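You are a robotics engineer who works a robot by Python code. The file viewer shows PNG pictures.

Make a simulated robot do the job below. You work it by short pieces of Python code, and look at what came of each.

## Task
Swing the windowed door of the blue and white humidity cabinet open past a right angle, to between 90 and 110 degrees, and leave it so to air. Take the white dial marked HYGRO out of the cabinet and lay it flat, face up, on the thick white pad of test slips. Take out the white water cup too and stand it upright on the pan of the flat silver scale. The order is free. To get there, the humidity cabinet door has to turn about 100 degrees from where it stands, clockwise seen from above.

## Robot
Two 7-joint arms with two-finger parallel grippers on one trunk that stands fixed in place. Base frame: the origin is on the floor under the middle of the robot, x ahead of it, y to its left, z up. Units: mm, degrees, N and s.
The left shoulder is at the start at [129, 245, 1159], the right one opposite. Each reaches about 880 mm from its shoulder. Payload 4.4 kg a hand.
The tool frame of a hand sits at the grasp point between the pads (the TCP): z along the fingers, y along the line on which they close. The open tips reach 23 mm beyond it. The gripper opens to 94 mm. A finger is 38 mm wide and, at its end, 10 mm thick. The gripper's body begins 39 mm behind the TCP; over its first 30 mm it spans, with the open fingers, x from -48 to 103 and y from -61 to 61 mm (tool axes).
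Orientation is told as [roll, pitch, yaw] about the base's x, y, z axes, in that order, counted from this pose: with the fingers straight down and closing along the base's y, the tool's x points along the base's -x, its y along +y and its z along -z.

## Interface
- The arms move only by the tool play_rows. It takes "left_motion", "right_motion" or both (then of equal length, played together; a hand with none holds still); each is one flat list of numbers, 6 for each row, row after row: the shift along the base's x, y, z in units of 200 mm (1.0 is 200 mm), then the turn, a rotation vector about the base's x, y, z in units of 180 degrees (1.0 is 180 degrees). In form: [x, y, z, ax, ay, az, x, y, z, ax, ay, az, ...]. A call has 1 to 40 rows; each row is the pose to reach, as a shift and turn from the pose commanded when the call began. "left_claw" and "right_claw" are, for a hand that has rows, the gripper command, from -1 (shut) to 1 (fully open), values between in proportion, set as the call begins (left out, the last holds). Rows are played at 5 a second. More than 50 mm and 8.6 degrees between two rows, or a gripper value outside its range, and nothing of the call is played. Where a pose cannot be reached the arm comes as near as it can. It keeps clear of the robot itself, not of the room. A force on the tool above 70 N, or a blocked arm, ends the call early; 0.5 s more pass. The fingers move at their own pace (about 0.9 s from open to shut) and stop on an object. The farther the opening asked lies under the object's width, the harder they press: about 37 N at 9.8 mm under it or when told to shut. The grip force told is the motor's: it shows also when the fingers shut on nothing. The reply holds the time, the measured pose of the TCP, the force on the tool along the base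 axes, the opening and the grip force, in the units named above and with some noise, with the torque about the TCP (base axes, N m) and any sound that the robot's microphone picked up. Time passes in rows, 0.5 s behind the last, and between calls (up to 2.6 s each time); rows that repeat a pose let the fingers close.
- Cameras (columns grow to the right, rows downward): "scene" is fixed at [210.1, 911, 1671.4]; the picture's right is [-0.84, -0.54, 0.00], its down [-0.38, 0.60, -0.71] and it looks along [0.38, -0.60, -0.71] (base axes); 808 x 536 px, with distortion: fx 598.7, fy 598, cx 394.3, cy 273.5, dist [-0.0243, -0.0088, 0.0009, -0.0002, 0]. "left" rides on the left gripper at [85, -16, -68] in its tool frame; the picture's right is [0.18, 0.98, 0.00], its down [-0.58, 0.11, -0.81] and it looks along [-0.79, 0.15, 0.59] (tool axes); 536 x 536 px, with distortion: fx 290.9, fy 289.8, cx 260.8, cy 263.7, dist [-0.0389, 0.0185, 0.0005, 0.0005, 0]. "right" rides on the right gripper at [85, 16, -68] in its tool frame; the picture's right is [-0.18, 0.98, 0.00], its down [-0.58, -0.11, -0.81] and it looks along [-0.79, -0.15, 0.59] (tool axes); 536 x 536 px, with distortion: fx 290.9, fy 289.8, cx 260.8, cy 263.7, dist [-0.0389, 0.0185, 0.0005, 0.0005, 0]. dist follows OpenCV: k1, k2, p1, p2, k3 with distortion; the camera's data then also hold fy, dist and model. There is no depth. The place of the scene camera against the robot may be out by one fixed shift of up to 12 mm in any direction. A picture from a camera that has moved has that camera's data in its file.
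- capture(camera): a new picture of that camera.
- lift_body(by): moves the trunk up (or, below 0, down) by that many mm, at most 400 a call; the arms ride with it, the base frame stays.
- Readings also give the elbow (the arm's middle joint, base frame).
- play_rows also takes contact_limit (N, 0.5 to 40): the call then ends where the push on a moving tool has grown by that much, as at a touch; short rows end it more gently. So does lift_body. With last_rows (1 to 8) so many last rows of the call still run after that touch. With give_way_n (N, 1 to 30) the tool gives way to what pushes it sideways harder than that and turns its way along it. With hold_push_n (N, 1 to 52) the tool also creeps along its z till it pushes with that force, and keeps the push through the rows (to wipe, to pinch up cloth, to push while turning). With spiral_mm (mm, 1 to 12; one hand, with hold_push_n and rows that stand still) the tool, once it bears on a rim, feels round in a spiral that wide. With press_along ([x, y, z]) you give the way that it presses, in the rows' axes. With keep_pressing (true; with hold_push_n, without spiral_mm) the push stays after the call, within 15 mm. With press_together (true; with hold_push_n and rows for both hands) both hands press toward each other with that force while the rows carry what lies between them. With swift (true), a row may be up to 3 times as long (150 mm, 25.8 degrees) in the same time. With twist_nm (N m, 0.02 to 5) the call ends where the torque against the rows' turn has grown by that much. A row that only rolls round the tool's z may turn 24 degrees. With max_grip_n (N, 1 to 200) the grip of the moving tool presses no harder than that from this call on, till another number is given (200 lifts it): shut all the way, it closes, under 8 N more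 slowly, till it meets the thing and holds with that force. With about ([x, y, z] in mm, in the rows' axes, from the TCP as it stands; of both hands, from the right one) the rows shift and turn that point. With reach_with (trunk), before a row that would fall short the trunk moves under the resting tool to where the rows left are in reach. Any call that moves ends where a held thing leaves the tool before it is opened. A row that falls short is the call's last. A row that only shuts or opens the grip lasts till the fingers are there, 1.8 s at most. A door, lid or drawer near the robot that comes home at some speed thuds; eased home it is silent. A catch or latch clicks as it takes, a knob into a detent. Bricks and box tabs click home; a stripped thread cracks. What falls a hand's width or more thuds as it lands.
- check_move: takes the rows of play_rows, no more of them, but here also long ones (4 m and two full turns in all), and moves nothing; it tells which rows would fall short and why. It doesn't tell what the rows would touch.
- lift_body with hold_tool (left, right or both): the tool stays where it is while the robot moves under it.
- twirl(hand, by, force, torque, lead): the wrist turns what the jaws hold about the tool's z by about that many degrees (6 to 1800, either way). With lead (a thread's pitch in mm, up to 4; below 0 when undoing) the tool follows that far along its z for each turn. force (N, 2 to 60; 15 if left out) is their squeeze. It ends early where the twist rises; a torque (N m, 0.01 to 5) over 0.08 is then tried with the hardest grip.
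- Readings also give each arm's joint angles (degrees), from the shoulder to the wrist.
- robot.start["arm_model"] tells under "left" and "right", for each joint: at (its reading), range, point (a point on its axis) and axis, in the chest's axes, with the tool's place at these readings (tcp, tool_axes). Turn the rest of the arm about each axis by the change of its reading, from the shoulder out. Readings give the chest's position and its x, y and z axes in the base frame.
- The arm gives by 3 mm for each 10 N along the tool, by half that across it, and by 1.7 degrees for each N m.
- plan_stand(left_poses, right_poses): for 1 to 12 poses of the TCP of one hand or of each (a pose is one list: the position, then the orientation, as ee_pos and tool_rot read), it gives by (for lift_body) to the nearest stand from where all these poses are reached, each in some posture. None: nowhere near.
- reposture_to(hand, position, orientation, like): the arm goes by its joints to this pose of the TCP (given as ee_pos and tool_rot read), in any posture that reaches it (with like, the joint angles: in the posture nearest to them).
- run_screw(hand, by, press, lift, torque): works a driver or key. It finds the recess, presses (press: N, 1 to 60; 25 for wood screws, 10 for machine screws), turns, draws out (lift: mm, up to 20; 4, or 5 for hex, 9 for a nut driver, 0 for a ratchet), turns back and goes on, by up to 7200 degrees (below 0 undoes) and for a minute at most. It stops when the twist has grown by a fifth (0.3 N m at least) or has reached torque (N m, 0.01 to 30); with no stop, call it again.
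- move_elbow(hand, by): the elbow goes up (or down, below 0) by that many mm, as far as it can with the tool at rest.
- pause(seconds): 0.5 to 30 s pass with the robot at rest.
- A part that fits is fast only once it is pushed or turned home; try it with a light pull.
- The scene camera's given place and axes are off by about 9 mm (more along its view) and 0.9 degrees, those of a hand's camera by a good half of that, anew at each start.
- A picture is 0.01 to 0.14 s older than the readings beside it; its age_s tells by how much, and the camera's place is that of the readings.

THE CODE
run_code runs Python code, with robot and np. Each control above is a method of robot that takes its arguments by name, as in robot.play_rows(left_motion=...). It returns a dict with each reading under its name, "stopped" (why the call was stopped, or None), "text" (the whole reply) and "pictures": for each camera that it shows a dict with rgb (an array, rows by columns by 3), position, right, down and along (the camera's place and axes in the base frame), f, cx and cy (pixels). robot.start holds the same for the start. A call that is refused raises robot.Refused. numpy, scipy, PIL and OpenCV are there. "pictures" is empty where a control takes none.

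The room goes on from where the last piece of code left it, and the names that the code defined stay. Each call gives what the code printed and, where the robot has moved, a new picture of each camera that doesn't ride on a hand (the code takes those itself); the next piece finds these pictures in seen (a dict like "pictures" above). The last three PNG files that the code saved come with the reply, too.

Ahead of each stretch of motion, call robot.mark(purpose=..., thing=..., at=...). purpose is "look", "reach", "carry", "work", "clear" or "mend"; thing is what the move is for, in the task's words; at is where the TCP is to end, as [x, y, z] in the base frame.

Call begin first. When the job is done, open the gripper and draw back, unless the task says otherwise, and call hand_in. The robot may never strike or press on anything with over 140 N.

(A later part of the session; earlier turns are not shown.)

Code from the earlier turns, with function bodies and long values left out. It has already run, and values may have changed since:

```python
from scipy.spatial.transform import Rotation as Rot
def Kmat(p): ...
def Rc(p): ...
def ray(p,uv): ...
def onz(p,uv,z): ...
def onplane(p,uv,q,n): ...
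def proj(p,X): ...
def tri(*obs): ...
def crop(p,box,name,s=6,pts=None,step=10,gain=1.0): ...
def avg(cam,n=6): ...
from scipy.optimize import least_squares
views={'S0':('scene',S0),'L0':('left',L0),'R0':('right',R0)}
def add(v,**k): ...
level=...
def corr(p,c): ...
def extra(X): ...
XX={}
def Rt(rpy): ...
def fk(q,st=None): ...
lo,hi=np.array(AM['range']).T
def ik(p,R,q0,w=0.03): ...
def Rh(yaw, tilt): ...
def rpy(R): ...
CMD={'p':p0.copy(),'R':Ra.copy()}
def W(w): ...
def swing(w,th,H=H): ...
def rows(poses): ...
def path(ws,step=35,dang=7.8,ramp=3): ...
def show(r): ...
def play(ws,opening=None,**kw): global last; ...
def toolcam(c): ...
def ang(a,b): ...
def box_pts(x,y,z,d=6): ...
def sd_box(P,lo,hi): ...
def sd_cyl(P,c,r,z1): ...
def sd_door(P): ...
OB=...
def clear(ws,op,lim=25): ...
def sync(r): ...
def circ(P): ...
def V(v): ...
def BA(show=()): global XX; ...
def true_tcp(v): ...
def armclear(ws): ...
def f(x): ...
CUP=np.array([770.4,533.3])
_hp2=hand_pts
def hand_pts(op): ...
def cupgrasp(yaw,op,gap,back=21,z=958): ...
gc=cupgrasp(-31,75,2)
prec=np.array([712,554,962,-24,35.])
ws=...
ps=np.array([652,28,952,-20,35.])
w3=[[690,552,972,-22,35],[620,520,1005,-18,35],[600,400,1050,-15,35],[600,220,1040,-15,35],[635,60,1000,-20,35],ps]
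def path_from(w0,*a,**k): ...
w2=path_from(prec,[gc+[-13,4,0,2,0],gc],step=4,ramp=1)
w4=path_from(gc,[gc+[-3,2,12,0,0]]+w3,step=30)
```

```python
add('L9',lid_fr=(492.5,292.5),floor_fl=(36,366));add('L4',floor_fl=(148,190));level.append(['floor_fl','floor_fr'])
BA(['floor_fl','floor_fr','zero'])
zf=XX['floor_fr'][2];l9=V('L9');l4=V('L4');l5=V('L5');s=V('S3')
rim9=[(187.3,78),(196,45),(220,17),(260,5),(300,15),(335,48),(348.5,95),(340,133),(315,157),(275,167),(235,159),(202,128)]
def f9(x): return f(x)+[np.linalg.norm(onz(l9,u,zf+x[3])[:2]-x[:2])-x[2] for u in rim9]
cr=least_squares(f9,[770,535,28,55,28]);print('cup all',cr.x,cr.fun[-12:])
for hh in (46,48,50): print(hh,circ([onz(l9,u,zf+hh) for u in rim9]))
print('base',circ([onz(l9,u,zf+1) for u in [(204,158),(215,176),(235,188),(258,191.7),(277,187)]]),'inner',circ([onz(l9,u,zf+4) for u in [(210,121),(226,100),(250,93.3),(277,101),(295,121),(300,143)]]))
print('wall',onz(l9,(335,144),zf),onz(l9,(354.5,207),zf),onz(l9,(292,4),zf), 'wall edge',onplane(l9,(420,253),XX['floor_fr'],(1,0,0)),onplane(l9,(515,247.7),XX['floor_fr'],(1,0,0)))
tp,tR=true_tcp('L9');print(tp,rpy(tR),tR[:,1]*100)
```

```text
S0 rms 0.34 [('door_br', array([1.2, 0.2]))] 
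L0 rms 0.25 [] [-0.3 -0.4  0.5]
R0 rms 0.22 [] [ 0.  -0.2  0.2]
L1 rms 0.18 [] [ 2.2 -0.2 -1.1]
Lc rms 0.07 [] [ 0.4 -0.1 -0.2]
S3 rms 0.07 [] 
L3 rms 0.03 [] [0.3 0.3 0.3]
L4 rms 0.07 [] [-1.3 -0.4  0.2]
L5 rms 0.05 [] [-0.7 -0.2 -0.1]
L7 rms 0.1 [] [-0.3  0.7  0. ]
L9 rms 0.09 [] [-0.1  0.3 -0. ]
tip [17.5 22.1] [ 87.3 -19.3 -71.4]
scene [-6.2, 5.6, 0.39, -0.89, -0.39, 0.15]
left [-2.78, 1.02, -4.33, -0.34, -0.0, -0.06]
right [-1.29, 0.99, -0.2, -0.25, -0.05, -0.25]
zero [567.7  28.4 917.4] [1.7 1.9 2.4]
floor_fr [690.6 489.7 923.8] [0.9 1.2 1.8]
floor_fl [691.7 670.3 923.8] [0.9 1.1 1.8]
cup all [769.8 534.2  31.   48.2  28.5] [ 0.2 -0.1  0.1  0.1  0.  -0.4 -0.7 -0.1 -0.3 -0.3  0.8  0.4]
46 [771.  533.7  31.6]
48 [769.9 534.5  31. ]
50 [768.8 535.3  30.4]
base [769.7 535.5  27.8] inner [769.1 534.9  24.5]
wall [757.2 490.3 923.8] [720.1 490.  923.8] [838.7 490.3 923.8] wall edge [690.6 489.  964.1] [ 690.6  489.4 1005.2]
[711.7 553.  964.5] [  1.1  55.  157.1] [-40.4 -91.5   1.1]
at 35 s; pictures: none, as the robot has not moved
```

```python
CUP[:]=[769.9,534.5];off=np.r_[CMD['p']-tp,0,0]
gt=cupgrasp(-30,75.6,2.2,back=20,z=959);gc=gt+off;print(gt,gc)
ws=path([gc+[-13,4,0.5,2,0],gc],step=10,ramp=3);print(len(ws));clear([w-off for w in ws],75.6,25);armclear(ws)
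t=robot.check_move(left_motion=rows([W(w) for w in ws+[gc+[-3,2,12,0,0]]+w3]))['text'];print(t)
if t.startswith('every'):
    r=play(ws,contact_limit=8)
    views['L10']=('left',avg('left',6));crop(views['L10'][1],(60,40,500,360),'b.png',s=3,step=20,gain=1.3)
```

```text
[755.  548.7 959.  -30.   35. ] [755.3 549.7 956.5 -30.   35. ]
7
clearance {('finger', 'floor'): (7.6, 6), ('finger', 'wallR'): (2.7, 6), ('finger', 'cup'): (2.2, 6), ('cam', 'roof'): (22.7, 0), ('wrist', 'door'): (12.0, 6), ('wrist', 'wallL'): (21.6, 6), ('body', 'cup'): (23.2, 6)}
arm {'door': (3, 4), 'wallL': (17, 5), 'roof': (28, 6), 'bottle': (55, 1)} end q [ -66.   147.    23.    59.4   57.9   41.7 -113.9] elbow [ 384.1  486.6 1253.7]
left hand would fall short: row 7 (row 7: joint 1, 2 at its end (1 is at the shoulder); short by 4.0 mm and 1.0 degrees; another posture of the arm reaches the last pose; with reach_with the robot looks for a place from which the rows are in reach)
at 35 s; pictures: scene
```

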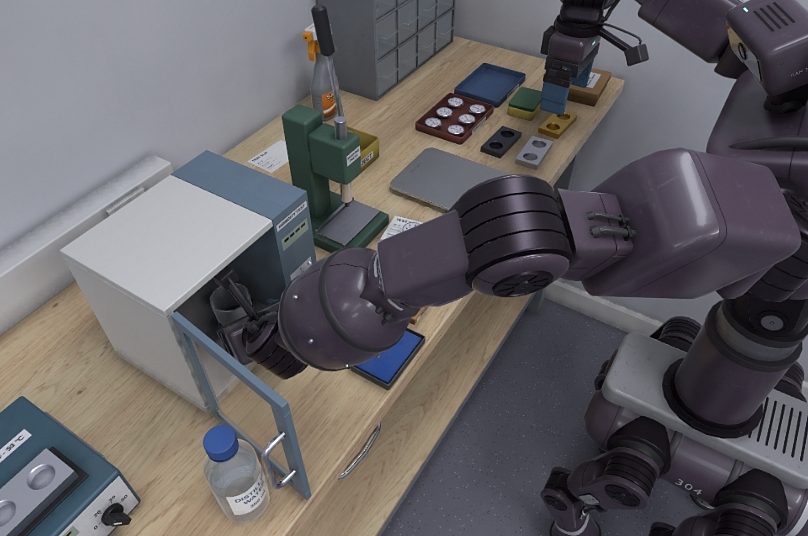

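```python
def cupgrasp2(yaw,tilt,op=75.6,gap=2.2,fmax=8,z=959):
    t=np.radians(tilt);g=cupgrasp(yaw,op,gap,back=17.5*np.sin(t)+22.1*np.cos(t)-fmax,z=z);g[4]=tilt;return g
for yaw,tilt,z in [(-30,35,959),(-32,35,962),(-30,30,958),(-30,25,955),(-30,40,962),(-33,40,964),(-33,45,964),(-32,30,960)]:
    gt=cupgrasp2(yaw,tilt,z=z);q,e=ik(*W(gt+off),np.array(last['left_joint angles']))
    print(yaw,tilt,z,q[:4],round(e,1),robot.check_move(left_motion=rows([W(w) for w in path([gt+off],step=10)]))['text'][:130]);clear([gt],75.6,22)
print(last['trunk travel left (down, up)'])
```

```text
-30 35 959 [-66.  147.   22.9  59.4] 4.5 left hand would fall short: row 7 (row 7: joint 1, 2 at its end (1 is at the shoulder); short by 4.0 mm and 0.0 degrees; another p
clearance {('finger', 'floor'): (7.6, 0), ('finger', 'wallR'): (2.7, 0), ('finger', 'cup'): (2.2, 0), ('wrist', 'door'): (11.9, 0), ('wrist', 'wallL'): (21.7, 0)}
-32 35 962 [-66.  147.   22.9  58.5] 6.1 left hand would fall short: row 7 (row 7: joint 1, 2 at its end (1 is at the shoulder); short by 5.0 mm and 1.0 degrees; another p
clearance {('finger', 'floor'): (10.6, 0), ('finger', 'wallR'): (3.3, 0), ('finger', 'cup'): (2.2, 0), ('wrist', 'door'): (7.1, 0), ('wrist', 'wallL'): (16.4, 0)}
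-30 30 958 [-66.  147.   21.4  61.1] 8.1 left hand would fall short: row 6, 7 (row 6: joint 1, 2 at its end (1 is at the shoulder); short by 4.0 mm and 1.0 degrees; anothe
clearance {('finger', 'floor'): (7.4, 0), ('finger', 'wallR'): (2.7, 0), ('finger', 'cup'): (2.2, 0), ('body', 'floor'): (20.4, 0), ('wrist', 'door'): (9.2, 0)}
-30 25 955 [-66.  147.   20.1  63. ] 13.8 left hand would fall short: row 5, 6, 7 (row 5: joint 1, 2 at its end (1 is at the shoulder); short by 4.0 mm and 1.0 degrees; ano
clearance {('finger', 'floor'): (5.5, 0), ('finger', 'wallR'): (2.7, 0), ('finger', 'cup'): (2.2, 0), ('body', 'floor'): (11.2, 0), ('wrist', 'door'): (6.8, 0)}
-30 40 962 [-66.  147.   24.9  57.5] 1.1 every row is in reach
clearance {('finger', 'floor'): (9.9, 0), ('finger', 'wallR'): (2.8, 0), ('finger', 'cup'): (2.2, 0), ('wrist', 'door'): (15.0, 0), ('wrist', 'wallL'): (21.0, 0), ('wrist', 'roof'): (19.7, 0)}
-33 40 964 [-66.  147.   24.7  56.6] 4.7 left hand would fall short: row 7 (row 7: joint 1, 2 at its end (1 is at the shoulder); short by 4.0 mm and 1.0 degrees; another p
clearance {('finger', 'floor'): (11.9, 0), ('finger', 'wallR'): (3.5, 0), ('finger', 'cup'): (2.2, 0), ('cam', 'roof'): (21.7, 0), ('wrist', 'door'): (8.4, 0), ('wrist', 'wallL'): (13.1, 0), ('wrist', 'roof'): (15.5, 0)}
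-33 45 964 [-66.  147.   26.9  55.4] 3.9 every row is in reach
clearance {('finger', 'floor'): (11.5, 0), ('finger', 'wallR'): (3.5, 0), ('finger', 'cup'): (2.2, 0), ('cam', 'roof'): (21.6, 0), ('wrist', 'door'): (12.5, 0), ('wrist', 'wallL'): (13.4, 0), ('wrist', 'roof'): (2.8, 0)}
-32 30 960 [-66.  147.   21.3  60.3] 10.2 left hand would fall short: row 6, 7 (row 6: joint 1, 2 at its end (1 is at the shoulder); short by 7.0 mm and 1.0 degrees; anothe
clearance {('finger', 'floor'): (9.4, 0), ('finger', 'wallR'): (3.2, 0), ('finger', 'cup'): (2.2, 0), ('wrist', 'door'): (4.1, 0), ('wrist', 'wallL'): (18.7, 0)}
[-173.0, 216.0]
at 35 s; pictures: scene
```

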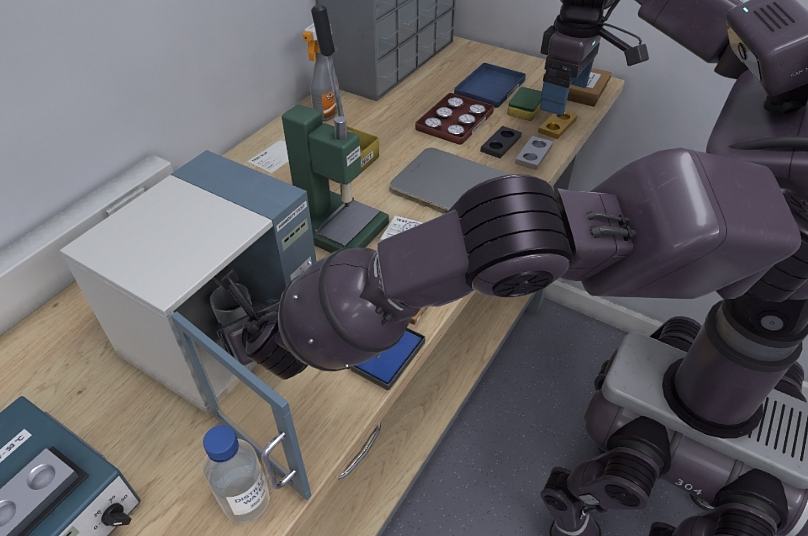

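```python
r=robot.lift_body(by=-40,hold_tool='both');last=r;print(r['text'])
views['L10']=('left',avg('left',8));crop(views['L10'][1],(0,0,536,400),'b.png',s=3,step=20,gain=1.2)
print(true_tcp('L10')[0])
```

```text
t: 37.3
left_ee_pos: [710.1, 554.2, 963.5]
left_tool_rot: [0.7, 55.1, 156.6]
left_force: [-0.5, -0.5, 0.8]
left_ft_torque: [0.02, 0.02, -0.03]
left_grip_width: 75.6
left_finger_force: 0.0
left_joint angles: [-30.1, 130.4, 8.3, 84.2, 51.3, 28.2, -116.7]
left_elbow: [332.4, 535.2, 1273.4]
right_ee_pos: [457.2, 24.8, 1190.7]
right_tool_rot: [0.0, -0.1, 0.0]
right_force: [-0.4, -0.2, 0.2]
right_ft_torque: [-0.03, 0.03, -0.01]
right_grip_width: 93.8
right_finger_force: 0.0
right_joint angles: [125.2, 41.6, -53.7, 116.9, -64.4, 104.9, -70.6]
right_elbow: [539.9, -295.5, 1249.7]
trunk travel left (down, up): [-133.0, 256.0]
chest position: [137.7, 0.6, 1126.5]
chest axes: [[0.9094, 0.0, -0.4159], [0.0, 1.0, -0.0001], [0.4159, 0.0001, 0.9094]]
[711.2 552.4 964.5]
at 37 s; pictures: scene, b.png
```

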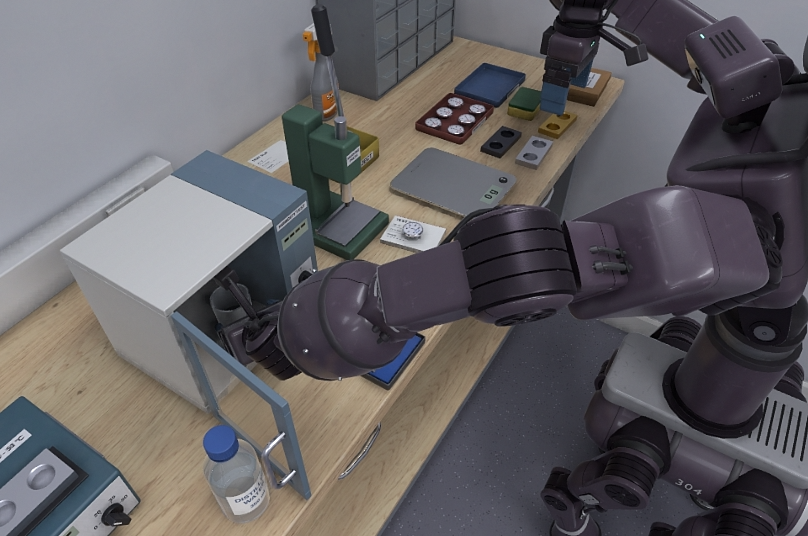

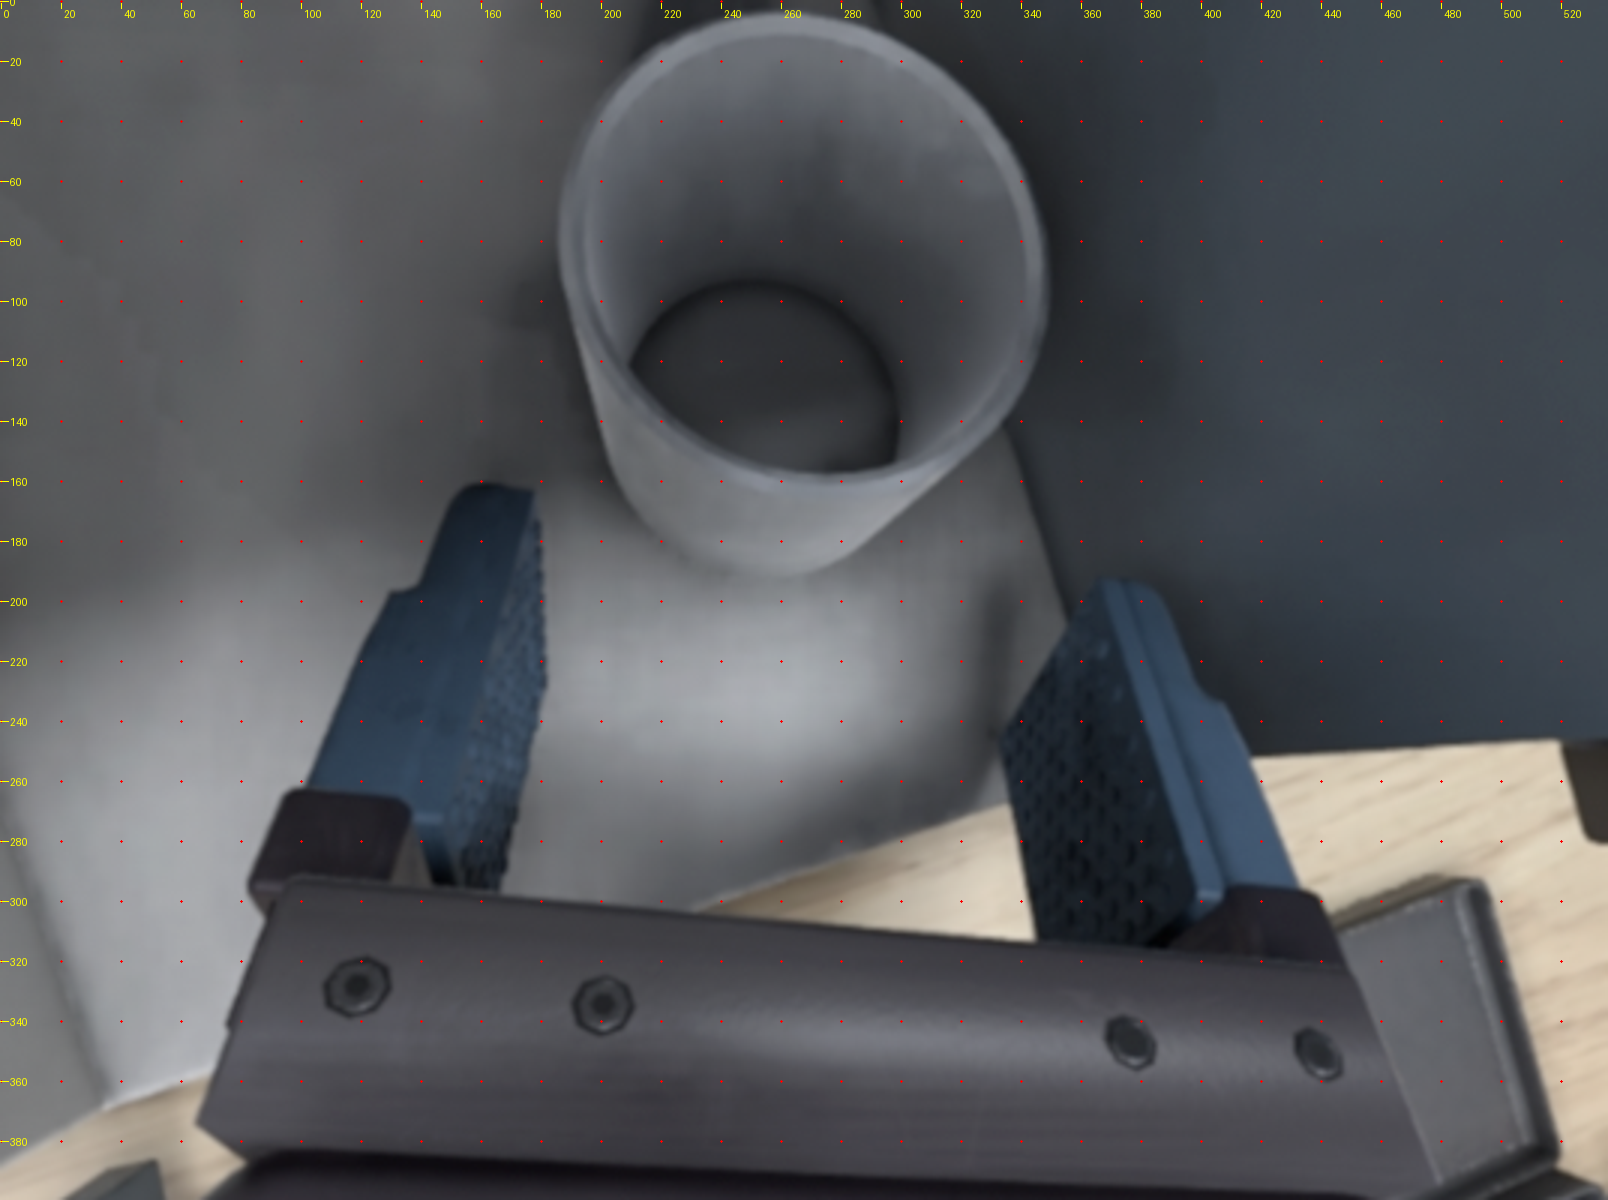

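```python
off=np.array([0.5,1.1,-1.3,0,0])
gt=cupgrasp(-30,75.6,2.2,back=20,z=959);gc=gt+off
ws=path([gc+[-13,4,0.5,2,0],gc],step=10,ramp=3)
w3=[[690,552,972,-22,35],[620,520,1005,-18,35],[605,400,1050,-18,35],[612,220,1040,-20,35],[650,70,1000,-25,35],[655,30,952,-25,35]]
t=robot.check_move(left_motion=rows([W(w) for w in ws+[gc+[-3,2,12,0,0]]+w3]))['text'];print(t)
t=robot.check_move(left_motion=rows([W(w) for w in ws]))['text'];print(t)
if t.startswith('every'):
    r=play(ws,contact_limit=8)
    views['L11']=('left',avg('left',6));crop(views['L11'][1],(60,40,500,360),'b.png',s=3,step=20,gain=1.3)
```

```text
every row is in reach
every row is in reach
t: 39.7
left_ee_pos: [755.7, 549.1, 959.0]
left_tool_rot: [0.8, 55.0, 151.0]
left_force: [0.3, 0.4, 0.0]
left_ft_torque: [0.03, 0.02, 0.04]
left_grip_width: 75.6
left_finger_force: 0.0
left_joint angles: [-43.3, 137.0, 17.0, 71.2, 48.7, 37.6, -111.3]
left_elbow: [374.6, 512.2, 1252.3]
left joints allow a turn about the tool's z of: [80.0, -290.0]
chest position: [141.1, -0.5, 1124.6]
cmd [755.5 549.8 957.7 -30.   35. ] [  0.  55. 150.] stopped None
at 40 s; pictures: scene, b.png
```

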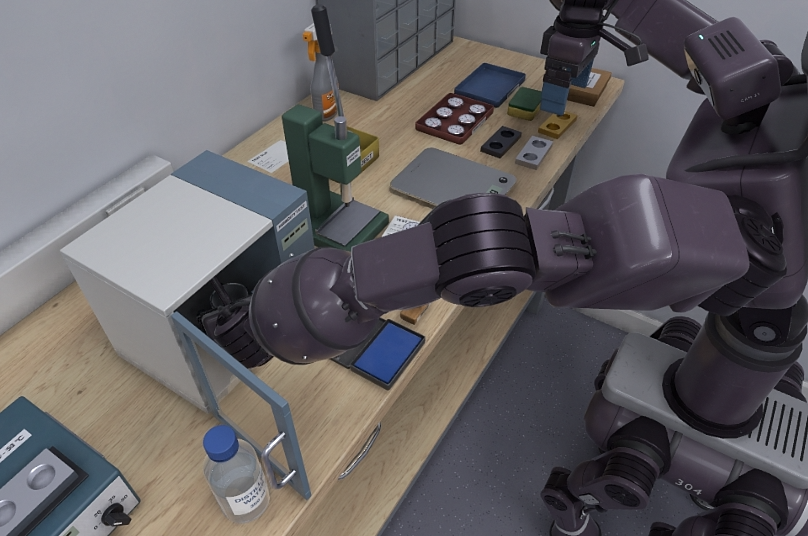

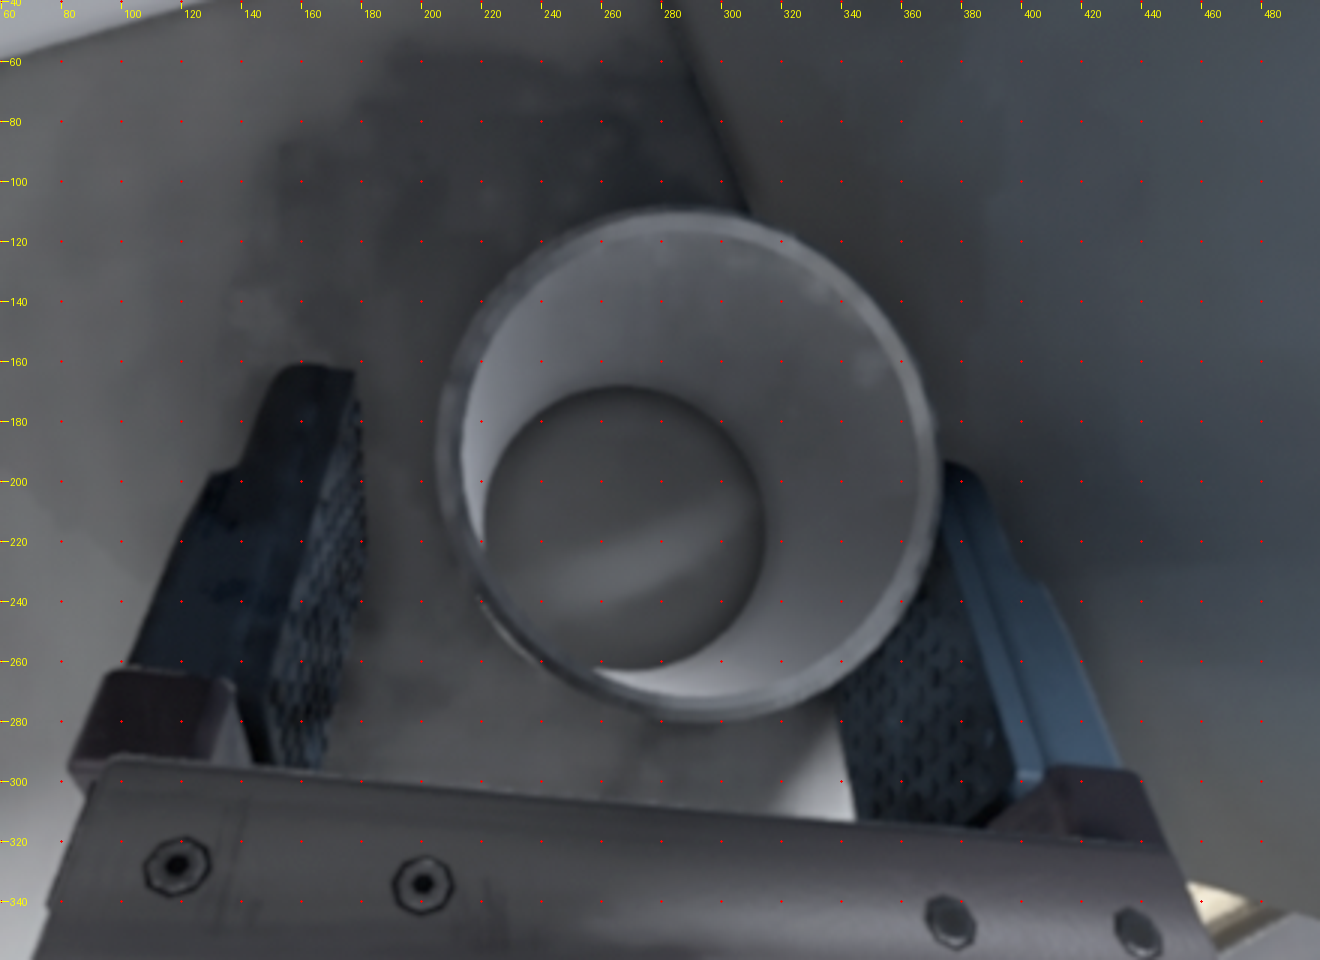

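```python
l=V('L11');tp,tR=true_tcp('L11')
c=circ([onz(l,u,zf+48.2) for u in [(204.5,190),(222,138),(285,108),(345,134),(373.5,197),(352,255),(293,280),(235,256)]])
fw=tR[:2,2]/np.linalg.norm(tR[:2,2]);print(c,tp,'ahead of TCP',(c[:2]-tp[:2])@fw)
if (c[:2]-tp[:2])@fw<22.5:
    r=play([gc],opening=0,max_grip_n=16)
    views['L12']=('left',avg('left',4));crop(views['L12'][1],(60,40,500,360),'b.png',s=2,step=20,gain=1.3)
```

```text
[770.6 533.2  30.9] [755.4 547.1 959.6] ahead of TCP 20.17611726817911
t: 41.2
left_ee_pos: [755.4, 549.1, 958.7]
left_tool_rot: [0.6, 55.0, 150.7]
left_force: [-0.3, -0.4, 0.6]
left_mean force: [0.22, -0.04, 0.27]
left_ft_torque: [0.04, -0.01, 0.02]
left_grip_width: 60.0
left_finger_force: 15.0
left_joint angles: [-43.5, 137.0, 17.2, 71.1, 48.7, 37.7, -111.5]
left_elbow: [374.6, 512.2, 1252.3]
left joints allow a turn about the tool's z of: [80.0, -290.0]
chest position: [140.8, -0.5, 1124.7]
cmd [755.5 549.8 957.7 -30.   35. ] [  0.  55. 150.] stopped None
at 41 s; pictures: scene, b.png
```

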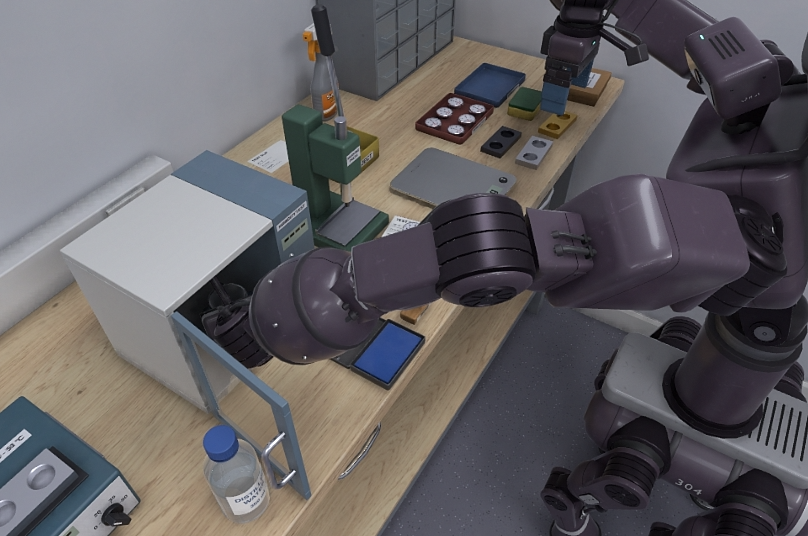

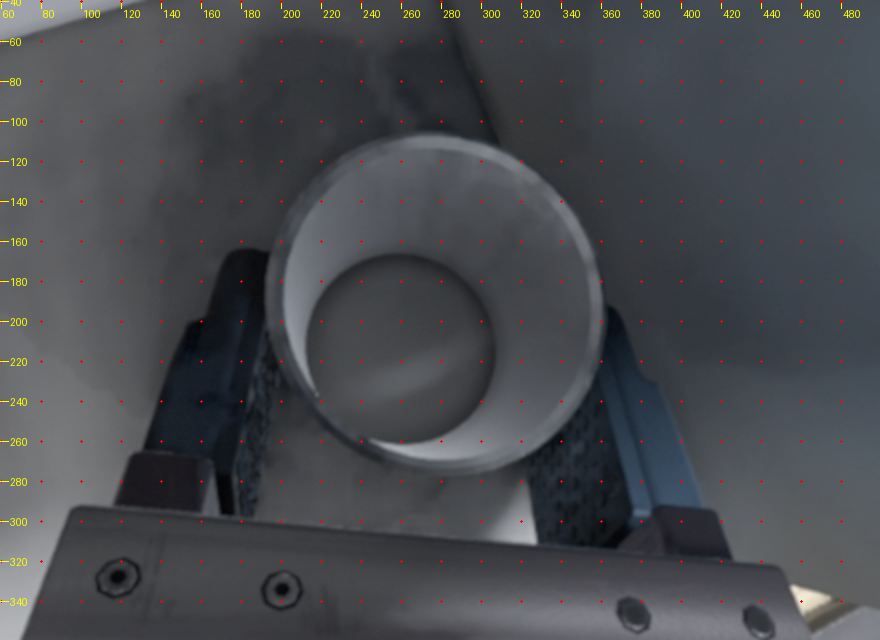

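```python
del OB['cup']
OB['rhand']=lambda P:np.minimum(sd_box(P,(438,-37,1165),(478,87,1240)),sd_box(P,(345,-20,1228),(508,72,1400)))
OB['dial']=lambda P:sd_cyl(P,(641,196),20,920)
_hp3=hand_pts
def hand_pts(op):
    d=_hp3(op);R=Rh(0,35)
    if HELD: d['cupheld']=np.array([[20.5+31*np.cos(a),31*np.sin(a),z] for a in np.linspace(0,6.28,40) for z in np.linspace(-36,13,8)])@R
    return d
HELD=True
ps=np.array([646.5,28.7,gc[2]-(zf-XX['zero'][2]),-25,35]);print(ps)
ws=path([gc+[-4,1,11,1,0],[690,554,972,-22,35],[622,540,992,-20,35],[597,470,1040,-20,35],[600,340,1050,-22,35],[618,200,1030,-24,35],[641,65,998,-25,35],ps+[0,0,15,0,0]],step=34,ramp=4);print(len(ws));clear(ws,60,45);armclear(ws+[ps])
print(robot.check_move(left_motion=rows([W(w) for w in ws+[ps,ps+[-45,21,30,0,0],ps+[-75,70,90,0,0]]]))['text'])
```

```text
[646.5  28.7 951.2 -25.   35. ]
24
clearance {('finger', 'table'): (33.8, 0), ('finger', 'floor'): (14.3, 0), ('finger', 'wallR'): (11.2, 0), ('body', 'door'): (35.6, 0), ('body', 'floor'): (34.5, 0), ('body', 'wallR'): (29.6, 0), ('body', 'wallL'): (31.3, 0), ('cam', 'roof'): (13.4, 3), ('wrist', 'door'): (11.7, 0), ('wrist', 'wallL'): (22.9, 0), ('wrist', 'roof'): (31.2, 0), ('cupheld', 'table'): (25.8, 0), ('cupheld', 'floor'): (6.3, 0), ('cupheld', 'wallR'): (19.4, 0), ('finger', 'knob'): (31.2, 5), ('cupheld', 'knob'): (7.7, 8), ('cupheld', 'stamp'): (40.2, 11), ('cupheld', 'press'): (26.8, 15), ('finger', 'press'): (28.9, 16), ('wrist', 'rhand'): (40.7, 20)}
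arm {'door': (2, 0), 'table': (-56, 24), 'floor': (-16, 0), 'wallR': (59, 0), 'wallL': (6, 0), 'knob': (54, 0), 'bottle': (53, 3), 'stamp': (-35, 18), 'dial': (38, 23)} end q [  62.6   41.4  -50.9  117.6   19.   -69.7 -125.1] elbow [430.9 408.3 893. ]
every row is in reach
at 41 s; pictures: scene
```

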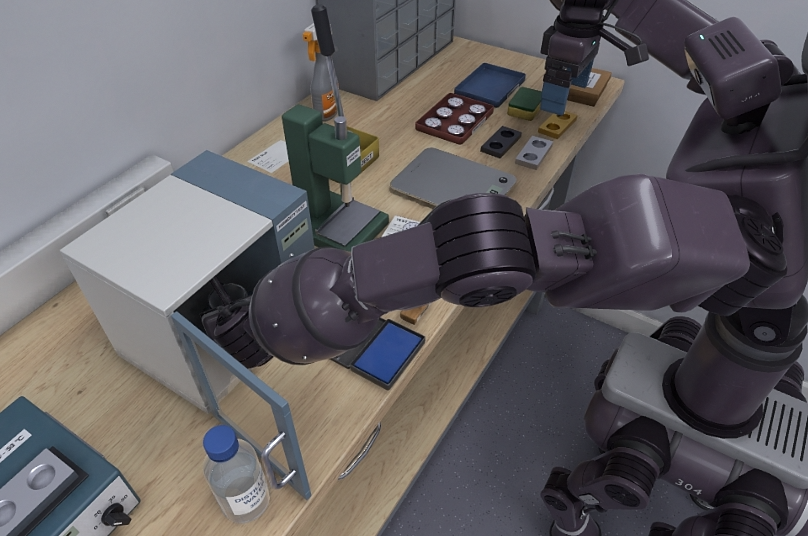

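```python
ST=last
def trace(ws,q=None,every=2):
    q=np.array(last['left_joint angles']) if q is None else q
    for i,w in enumerate(ws):
        q,e=ik(*W(w),q)
        if i%every==0 or i==len(ws)-1: print(i,np.array(w),q,round(e,1),fk(q)[2][3])
    return q
trace(ws+[ps]);armclear(ws+[ps])
```

```text
0 [753.4 550.4 965.8 -29.4  35. ] [ -41.2  136.3   15.9   72.2   47.7   37.  -110.9] 0.0 [ 371.9  514.8 1257.5]
2 [713.6 553.4 970.9 -23.9  35. ] [ -27.4  128.6    8.8   84.7   45.2   26.3 -112.2] 0.0 [ 322.8  542.1 1272.5]
4 [648.1 549.1 980.4 -20.5  35. ] [   6.9  125.9  -23.9  101.2   53.9   20.5 -123.6] 0.0 [ 264.9  554.2 1300.7]
6 [ 606.4  516.2 1014.6  -20.    35. ] [  23.8  133.8  -40.6  113.8   66.8   20.4 -134.1] 0.0 [ 234.7  529.3 1349. ]
8 [ 597.   457.6 1041.9  -20.    35. ] [  34.3  135.4  -41.4  123.4   76.1   10.9 -141.4] 0.0 [ 209.   525.4 1359.6]
10 [ 598.3  391.2 1048.4  -21.1   35. ] [  19.6  145.2  -27.5  129.4  110.4   18.  -166.1] 0.0 [ 248.2  470.5 1402.5]
12 [ 600.9  324.5 1049.6  -22.2   35. ] [  14.8  147.   -16.5  132.1  121.6   17.  -172. ] 11.1 [ 267.2  455.6 1407.6]
14 [ 608.8  258.8 1041.2  -23.3   35. ] [   6.5  147.    -3.   131.2  125.6   15.1 -172. ] 29.0 [ 298.   449.  1399.1]
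16 [ 618.9  193.9 1028.9  -24.1   35. ] [  -4.5  147.    12.   128.   128.    12.7 -172. ] 48.1 [ 335.4  443.7 1381.1]
18 [ 629.9  129.1 1017.2  -24.7   35. ] [ -17.5  147.    28.6  123.   127.7    8.6 -172. ] 68.5 [ 373.7  441.2 1351.9]
20 [640.8  66.1 998.5 -25.   35. ] [ -35.   147.    48.3  116.5  122.5    2.6 -172. ] 91.8 [ 412.9  444.6 1301.1]
22 [645.7  34.3 972.4 -25.   35. ] [-66.  147.   84.4 124.1  28.1 -42.6 -91.2] 49.3 [ 441.2  465.  1196.1]
24 [646.5  28.7 951.2 -25.   35. ] [-66.  147.   81.7 123.8  24.9 -39.9 -88.7] 60.5 [ 441.1  465.6 1194.7]
arm {'door': (3, 0), 'wallL': (15, 0), 'roof': (22, 0), 'bottle': (59, 2), 'press': (41, 21), 'rhand': (58, 22), 'stamp': (70, 24)} end q [-66.  147.   81.7 123.8  24.9 -39.9 -88.7] elbow [ 441.1  465.6 1194.7]
at 41 s; pictures: none, as the robot has not moved
```

```python
mid=[606,270,1048,-23,35]
ws=path([gc+[-4,1,11,1,0],[690,555,972,-22,35],[620,545,994,-20,35],[590,485,1045,-20,35],[594,390,1055,-21,35],mid],step=34,ramp=3);print(len(ws),ws[0]);clear(ws,60,30)
t=robot.check_move(left_motion=rows([W(w) for w in ws]))['text'];print(t)
if t.startswith('every'):
    robot.mark(purpose='carry',thing='white water cup',at=[float(x) for x in ps[:3]])
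    r=play(ws);ST=last
    views['L13']=('left',avg('left',4));crop(views['L13'][1],(0,0,536,400),'b.png',s=2,step=20)
```

```text
16 [752.4 550.6 967.9 -29.2  35. ]
clearance {('finger', 'floor'): (16.5, 0), ('finger', 'wallR'): (11.4, 0), ('body', 'wallR'): (29.7, 0), ('cam', 'roof'): (14.7, 3), ('wrist', 'door'): (12.1, 0), ('wrist', 'wallL'): (24.1, 0), ('wrist', 'roof'): (30.0, 0), ('cupheld', 'table'): (27.9, 0), ('cupheld', 'floor'): (8.4, 0), ('cupheld', 'wallR'): (19.7, 0), ('cupheld', 'knob'): (14.7, 8)}
every row is in reach
t: 45.2
left_ee_pos: [604.4, 267.9, 1048.7]
left_tool_rot: [0.4, 55.0, 157.6]
left_force: [0.1, -0.2, -0.5]
left_ft_torque: [0.02, 0.01, 0.02]
left_grip_width: 60.0
left_finger_force: 14.0
left_joint angles: [63.9, 102.1, -38.5, 138.8, 50.6, -41.5, -119.2]
left_elbow: [277.2, 596.5, 1193.3]
left joints allow a turn about the tool's z of: [50.0, -360.0]
chest position: [138.9, 0.0, 1125.1]
cmd [ 606.  270. 1048.  -23.   35.] [  0.  55. 157.] stopped None
at 45 s; pictures: scene, b.png
```

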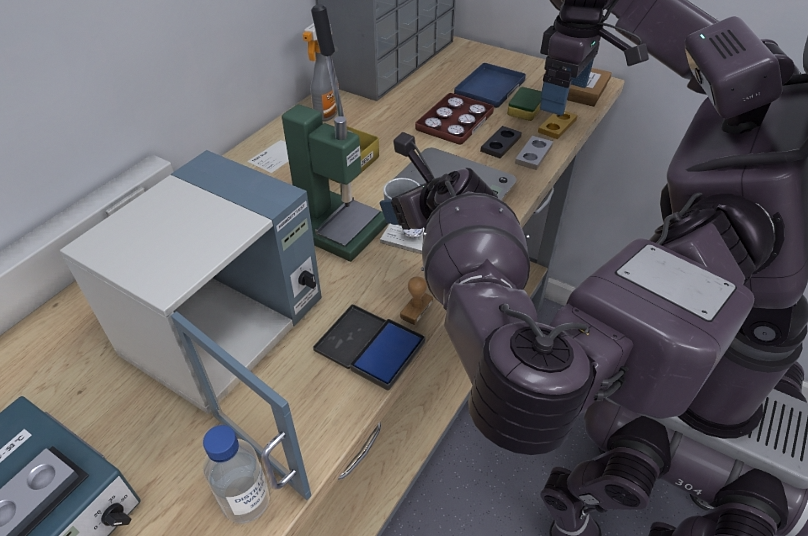

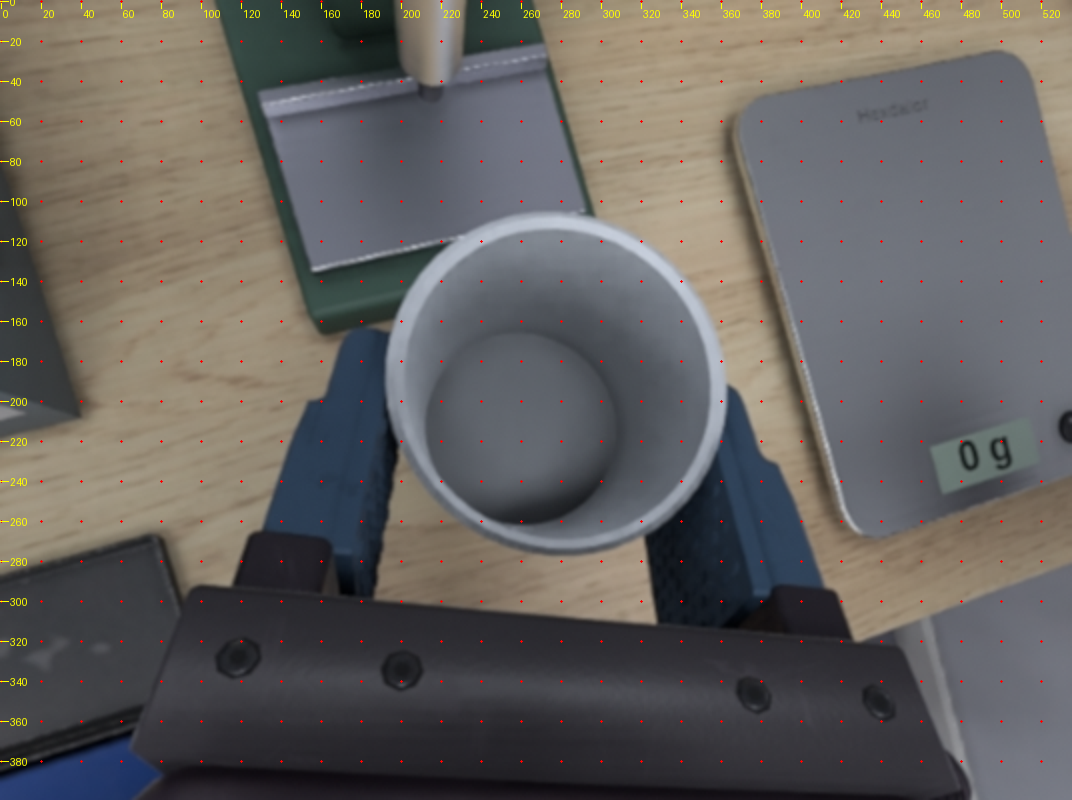

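```python
add('L13',zero=(483.5,227.3),g=(499.5,224.5),plate_nl=(156,134),cab_br=(39.5,207),lid_fr=(79.5,266.5))
BA(['zero','floor_fr','tare'])
ps=np.array([642,28,gc[2]-(XX['floor_fr'][2]-XX['zero'][2]),-25,35]);print(ps)
ws=path([[620,160,1026,-24,35],[637,60,996,-25,35],ps+[0,0,13,0,0]],step=34,ramp=3);print(len(ws));clear(ws,60,45);trace(ws+[ps]);armclear(ws+[ps])
print(robot.check_move(left_motion=rows([W(w) for w in ws+[ps,ps+[-45,21,30,0,0],ps+[-75,70,90,0,0]]]))['text'])
```

```text
S0 rms 0.34 [('door_br', array([1.3, 0.1]))] 
L0 rms 0.29 [] [-0.4 -0.5  0.4]
R0 rms 0.23 [] [-0.  -0.2  0.1]
L1 rms 0.2 [] [ 2.2 -0.4 -1.4]
Lc rms 0.08 [] [ 0.5 -0.1 -0.2]
S3 rms 0.06 [] 
L3 rms 0.02 [] [0.2 0.1 0.2]
L4 rms 0.07 [] [-1.3 -0.4 -0. ]
L5 rms 0.04 [] [-0.6 -0.1 -0.1]
L7 rms 0.1 [] [-0.4  0.4 -0.2]
L9 rms 0.07 [] [-0.   0.3 -0.3]
L13 rms 0.23 [] [0.3 0.9 1.4]
tip [17.5 22.1] [ 87.4 -19.2 -71.4]
scene [-5.86, 5.03, -0.04, -0.94, -0.4, 0.15]
left [-2.75, 1.0, -4.39, -0.34, -0.02, -0.06]
right [-1.22, 0.55, -0.21, -0.25, -0.09, -0.22]
tare [565.5 -36.3 917.3] [1.9 2.3 2.9]
zero [567.3  28.5 916.6] [1.3 1.7 2. ]
floor_fr [690.5 489.7 923.4] [0.9 1.2 1.7]
[642.   28.  950.8 -25.   35. ]
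10
clearance {('finger', 'press'): (33.6, 2), ('cupheld', 'press'): (30.6, 1), ('wrist', 'rhand'): (38.6, 6), ('finger', 'table'): (31.9, 9), ('cupheld', 'table'): (23.8, 9)}
0 [ 607.2  259.1 1046.3  -23.1   35. ] [  65.    99.5  -38.7  138.8   50.   -44.1 -119.6] 0.0 [ 289.9  595.  1181.1]
2 [ 613.7  205.2 1036.2  -23.6   35. ] [  70.8   86.2  -41.4  139.3   45.1  -57.  -118.1] 0.0 [ 351.5  575.6 1124.2]
4 [ 622.9  141.2 1021.6  -24.2   35. ] [  76.4   72.1  -46.6  137.3   38.8  -68.  -116.4] 0.0 [ 417.1  529.8 1074.3]
6 [ 633.9   78.3 1004.3  -24.9   35. ] [  80.4   59.9  -51.8  132.8   32.7  -74.3 -115.2] 0.0 [ 465.9  473.1 1039.5]
8 [641.   34.7 972.5 -25.   35. ] [  80.7   51.7  -56.2  128.1   26.2  -75.9 -114. ] 0.0 [ 486.   431.6 1009.7]
10 [642.   28.  950.8 -25.   35. ] [  79.2   50.1  -57.9  126.7   23.   -74.8 -113.6] 0.0 [484.1 425.8 995.9]
arm {'stamp': (-20, 9), 'rhand': (30, 6), 'table': (7, 10)} end q [  79.2   50.1  -57.9  126.7   23.   -74.8 -113.6] elbow [484.1 425.8 995.9]
every row is in reach
at 45 s; pictures: scene
```

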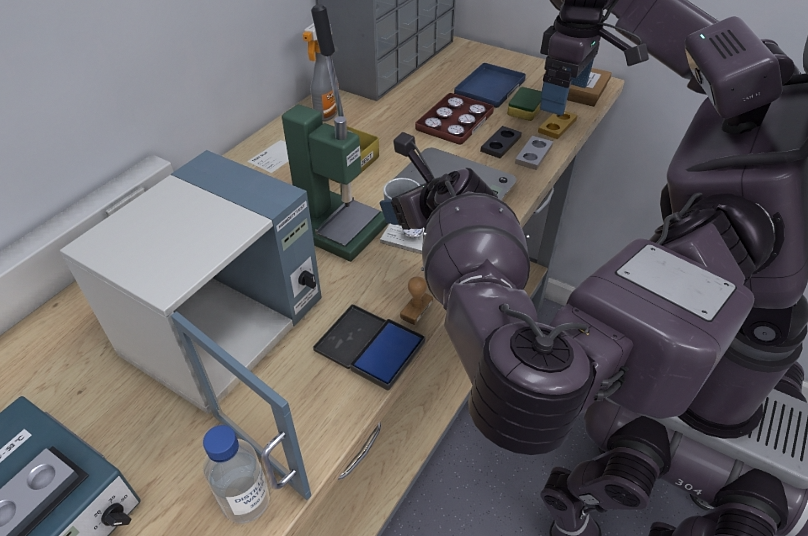

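```python
def elbow_to(q,dz):
    p_,R_,pts=fk(q);z0=pts[3][2]
    for z in np.linspace(z0,z0+dz,8)[1:]:
        q0=q
        def f_(q):
            a,B,pt=fk(q);return np.r_[a-p_,np.degrees(Rot.from_matrix(B@R_.T).as_rotvec())*3,.2*(pt[3][2]-z),.01*(q-q0)]
        q=least_squares(f_,np.clip(q0,lo+.01,hi-.01),bounds=(lo,hi)).x
    return q
for dz in (70,100,130):
    q=elbow_to(np.array(last['left_joint angles']),dz);print(dz,q,fk(q)[2][3]);trace(ws+[ps],q,every=5)
```

```text
70 [ 155.9  102.3 -140.1  138.9   36.6  -33.3 -105.1] [ 282.4  576.  1263.3]
0 [ 607.2  259.1 1046.3  -23.1   35. ] [ 154.4   99.9 -138.9  138.9   34.2  -33.7 -101.4] 0.0 [ 294.6  569.7 1270.8]
5 [ 628.4  109.4 1014.   -24.6   35. ] [ 139.4   69.3 -122.2  135.6   23.2  -48.9  -72.1] 0.0 [ 451.8  446.9 1301. ]
10 [642.   28.  950.8 -25.   35. ] [ 130.2   52.1 -117.5  126.8   19.3  -56.2  -64.4] 0.0 [ 521.9  358.4 1256.4]
100 [ 161.9  100.7 -147.   138.5   34.7  -32.5 -102.2] [ 285.3  571.3 1273.9]
0 [ 607.2  259.1 1046.3  -23.1   35. ] [ 160.    98.6 -145.4  138.7   32.1  -32.6  -98.6] 0.0 [ 295.8  565.4 1280.7]
5 [ 628.4  109.4 1014.   -24.6   35. ] [ 142.2   68.1 -125.6  135.5   21.8  -47.9  -69.1] 0.0 [ 451.3  438.6 1312.5]
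10 [642.   28.  950.8 -25.   35. ] [ 132.6   51.  -120.2  126.7   18.6  -55.4  -61.5] 0.0 [ 521.   349.3 1267.6]
130 [ 161.9  100.1 -147.   138.5   34.6  -32.8 -101.6] [ 287.8  569.6 1276.4]
0 [ 607.2  259.1 1046.3  -23.1   35. ] [ 160.1   98.5 -145.6  138.6   32.   -32.6  -98.5] 0.0 [ 295.9  565.2 1281. ]
5 [ 628.4  109.4 1014.   -24.6   35. ] [ 142.3   68.  -125.7  135.5   21.8  -47.9  -69. ] 0.0 [ 451.2  438.3 1312.8]
10 [642.   28.  950.8 -25.   35. ] [ 132.6   50.9 -120.3  126.7   18.6  -55.4  -61.4] 0.0 [ 521.  349. 1268.]
at 45 s; pictures: none, as the robot has not moved
```

```python
for dz in (0,10,20,30,40):
    q=elbow_to(np.array(last['left_joint angles']),dz);print(dz,q,fk(q)[2][3]);trace(ws+[ps],q,every=50)
```

```text
0 [  63.9  102.1  -38.5  138.8   50.6  -41.5 -119.2] [ 278.4  596.  1193.4]
0 [ 607.2  259.1 1046.3  -23.1   35. ] [  65.    99.5  -38.7  138.8   50.   -44.1 -119.6] 0.0 [ 289.9  595.  1181.1]
10 [642.   28.  950.8 -25.   35. ] [  79.2   50.1  -57.9  126.7   23.   -74.8 -113.6] 0.0 [484.1 425.8 995.9]
10 [  72.3  103.3  -48.   139.2   49.4  -40.2 -117.5] [ 278.5  594.  1203.4]
0 [ 607.2  259.1 1046.3  -23.1   35. ] [  73.   101.   -47.9  139.2   48.7  -42.5 -117.5] 0.0 [ 289.9  592.8 1193.8]
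10 [642.   28.  950.8 -25.   35. ] [  82.9   52.   -62.4  126.8   23.4  -73.2 -109.6] 0.0 [ 491.   428.9 1018.6]
20 [  84.   104.2  -60.9  139.6   47.7  -39.  -115.7] [ 278.8  591.7 1213.4]
0 [ 607.2  259.1 1046.3  -23.1   35. ] [  84.4  102.2  -60.7  139.6   46.9  -40.9 -115.2] 0.0 [ 290.1  590.2 1206.8]
10 [642.   28.  950.8 -25.   35. ] [  89.1   54.4  -69.6  127.    23.8  -70.7 -103.7] 0.0 [ 500.2  430.3 1053.3]
30 [  99.3  104.8  -77.7  139.9   45.7  -37.8 -113.8] [ 279.2  589.2 1223.3]
0 [ 607.2  259.1 1046.3  -23.1   35. ] [  99.4  103.   -77.5  139.9   44.6  -39.3 -112.8] 0.0 [ 290.5  587.  1219.9]
10 [642.   28.  950.8 -25.   35. ] [ 98.3  56.5 -80.4 127.1  23.8 -67.3 -95.3] 0.0 [ 510.5  426.  1102.1]
40 [ 116.8  104.9  -96.9  140.    43.3  -36.7 -111.9] [ 279.8  586.4 1233.3]
0 [ 607.2  259.1 1046.3  -23.1   35. ] [ 116.7  103.1  -96.7  140.    41.9  -37.8 -110.2] 0.0 [ 291.2  583.3 1233.1]
10 [642.   28.  950.8 -25.   35. ] [109.6  57.  -93.4 127.1  23.  -63.3 -85.3] 0.0 [ 518.6  411.9 1157.6]
at 45 s; pictures: none, as the robot has not moved
```

```python
r=robot.move_elbow(hand='left',by=40);last=ST=r;show(r)
ws=path([[620,160,1030,-24,35],[636,65,1008,-25,35],ps+[0,0,35,0,0]],step=36,ramp=3);print(len(ws));q=trace(ws+[ps],every=50);armclear(ws+[ps]);clear(ws,60,40)
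t=robot.check_move(left_motion=rows([W(w) for w in ws+[ps]]))['text'];print(t)
if t.startswith('every') and fk(q)[2][3][2]>1080:
    r=play(ws);ST=last
    views['L14']=('left',avg('left',6));crop(views['L14'][1],(0,0,536,400),'b.png',s=2,step=20)
```

```text
stopped None
t 47.5
left_ee_pos [605.1, 269.4, 1047.8]
left_tool_rot [0.5, 55.0, 157.7]
left_force [0.0, 0.5, -0.5]
left_ft_torque [-0.01, 0.01, -0.02]
left_grip_width 60.0
left_finger_force 15.0
left_joint angles [110.5, 104.9, -90.1, 140.0, 44.0, -37.0, -112.4]
left_elbow [281.3, 588.0, 1229.7]
chest position [138.7, 0.2, 1125.1]
10
0 [ 607.1  259.5 1046.6  -23.1   35. ] [ 110.6  103.2  -89.8  139.9   43.   -38.3 -111.3] 0.0 [ 290.5  584.9 1228.4]
10 [642.   28.  950.8 -25.   35. ] [105.8  57.  -89.  127.1  23.4 -64.6 -88.7] 0.0 [ 516.2  417.8 1138.9]
arm {'rhand': (23, 7), 'stamp': (65, 10)} end q [105.8  57.  -89.  127.1  23.4 -64.6 -88.7] elbow [ 516.2  417.8 1138.9]
clearance {('cupheld', 'press'): (30.7, 1), ('finger', 'press'): (33.8, 2), ('wrist', 'rhand'): (32.3, 7)}
every row is in reach
t: 50.1
left_ee_pos: [641.7, 26.3, 986.2]
left_tool_rot: [0.9, 55.1, 155.8]
left_force: [0.5, -0.1, 0.1]
left_ft_torque: [-0.01, 0.03, 0.0]
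left_grip_width: 60.0
left_finger_force: 14.5
left_joint angles: [111.1, 58.6, -89.2, 128.4, 28.5, -64.2, -88.4]
left_elbow: [515.1, 419.2, 1171.9]
left joints allow a turn about the tool's z of: [130.0, -310.0]
chest position: [138.8, 0.0, 1124.9]
cmd [642.   28.  985.8 -25.   35. ] [  0.  55. 155.] stopped None
at 50 s; pictures: scene, b.png
```

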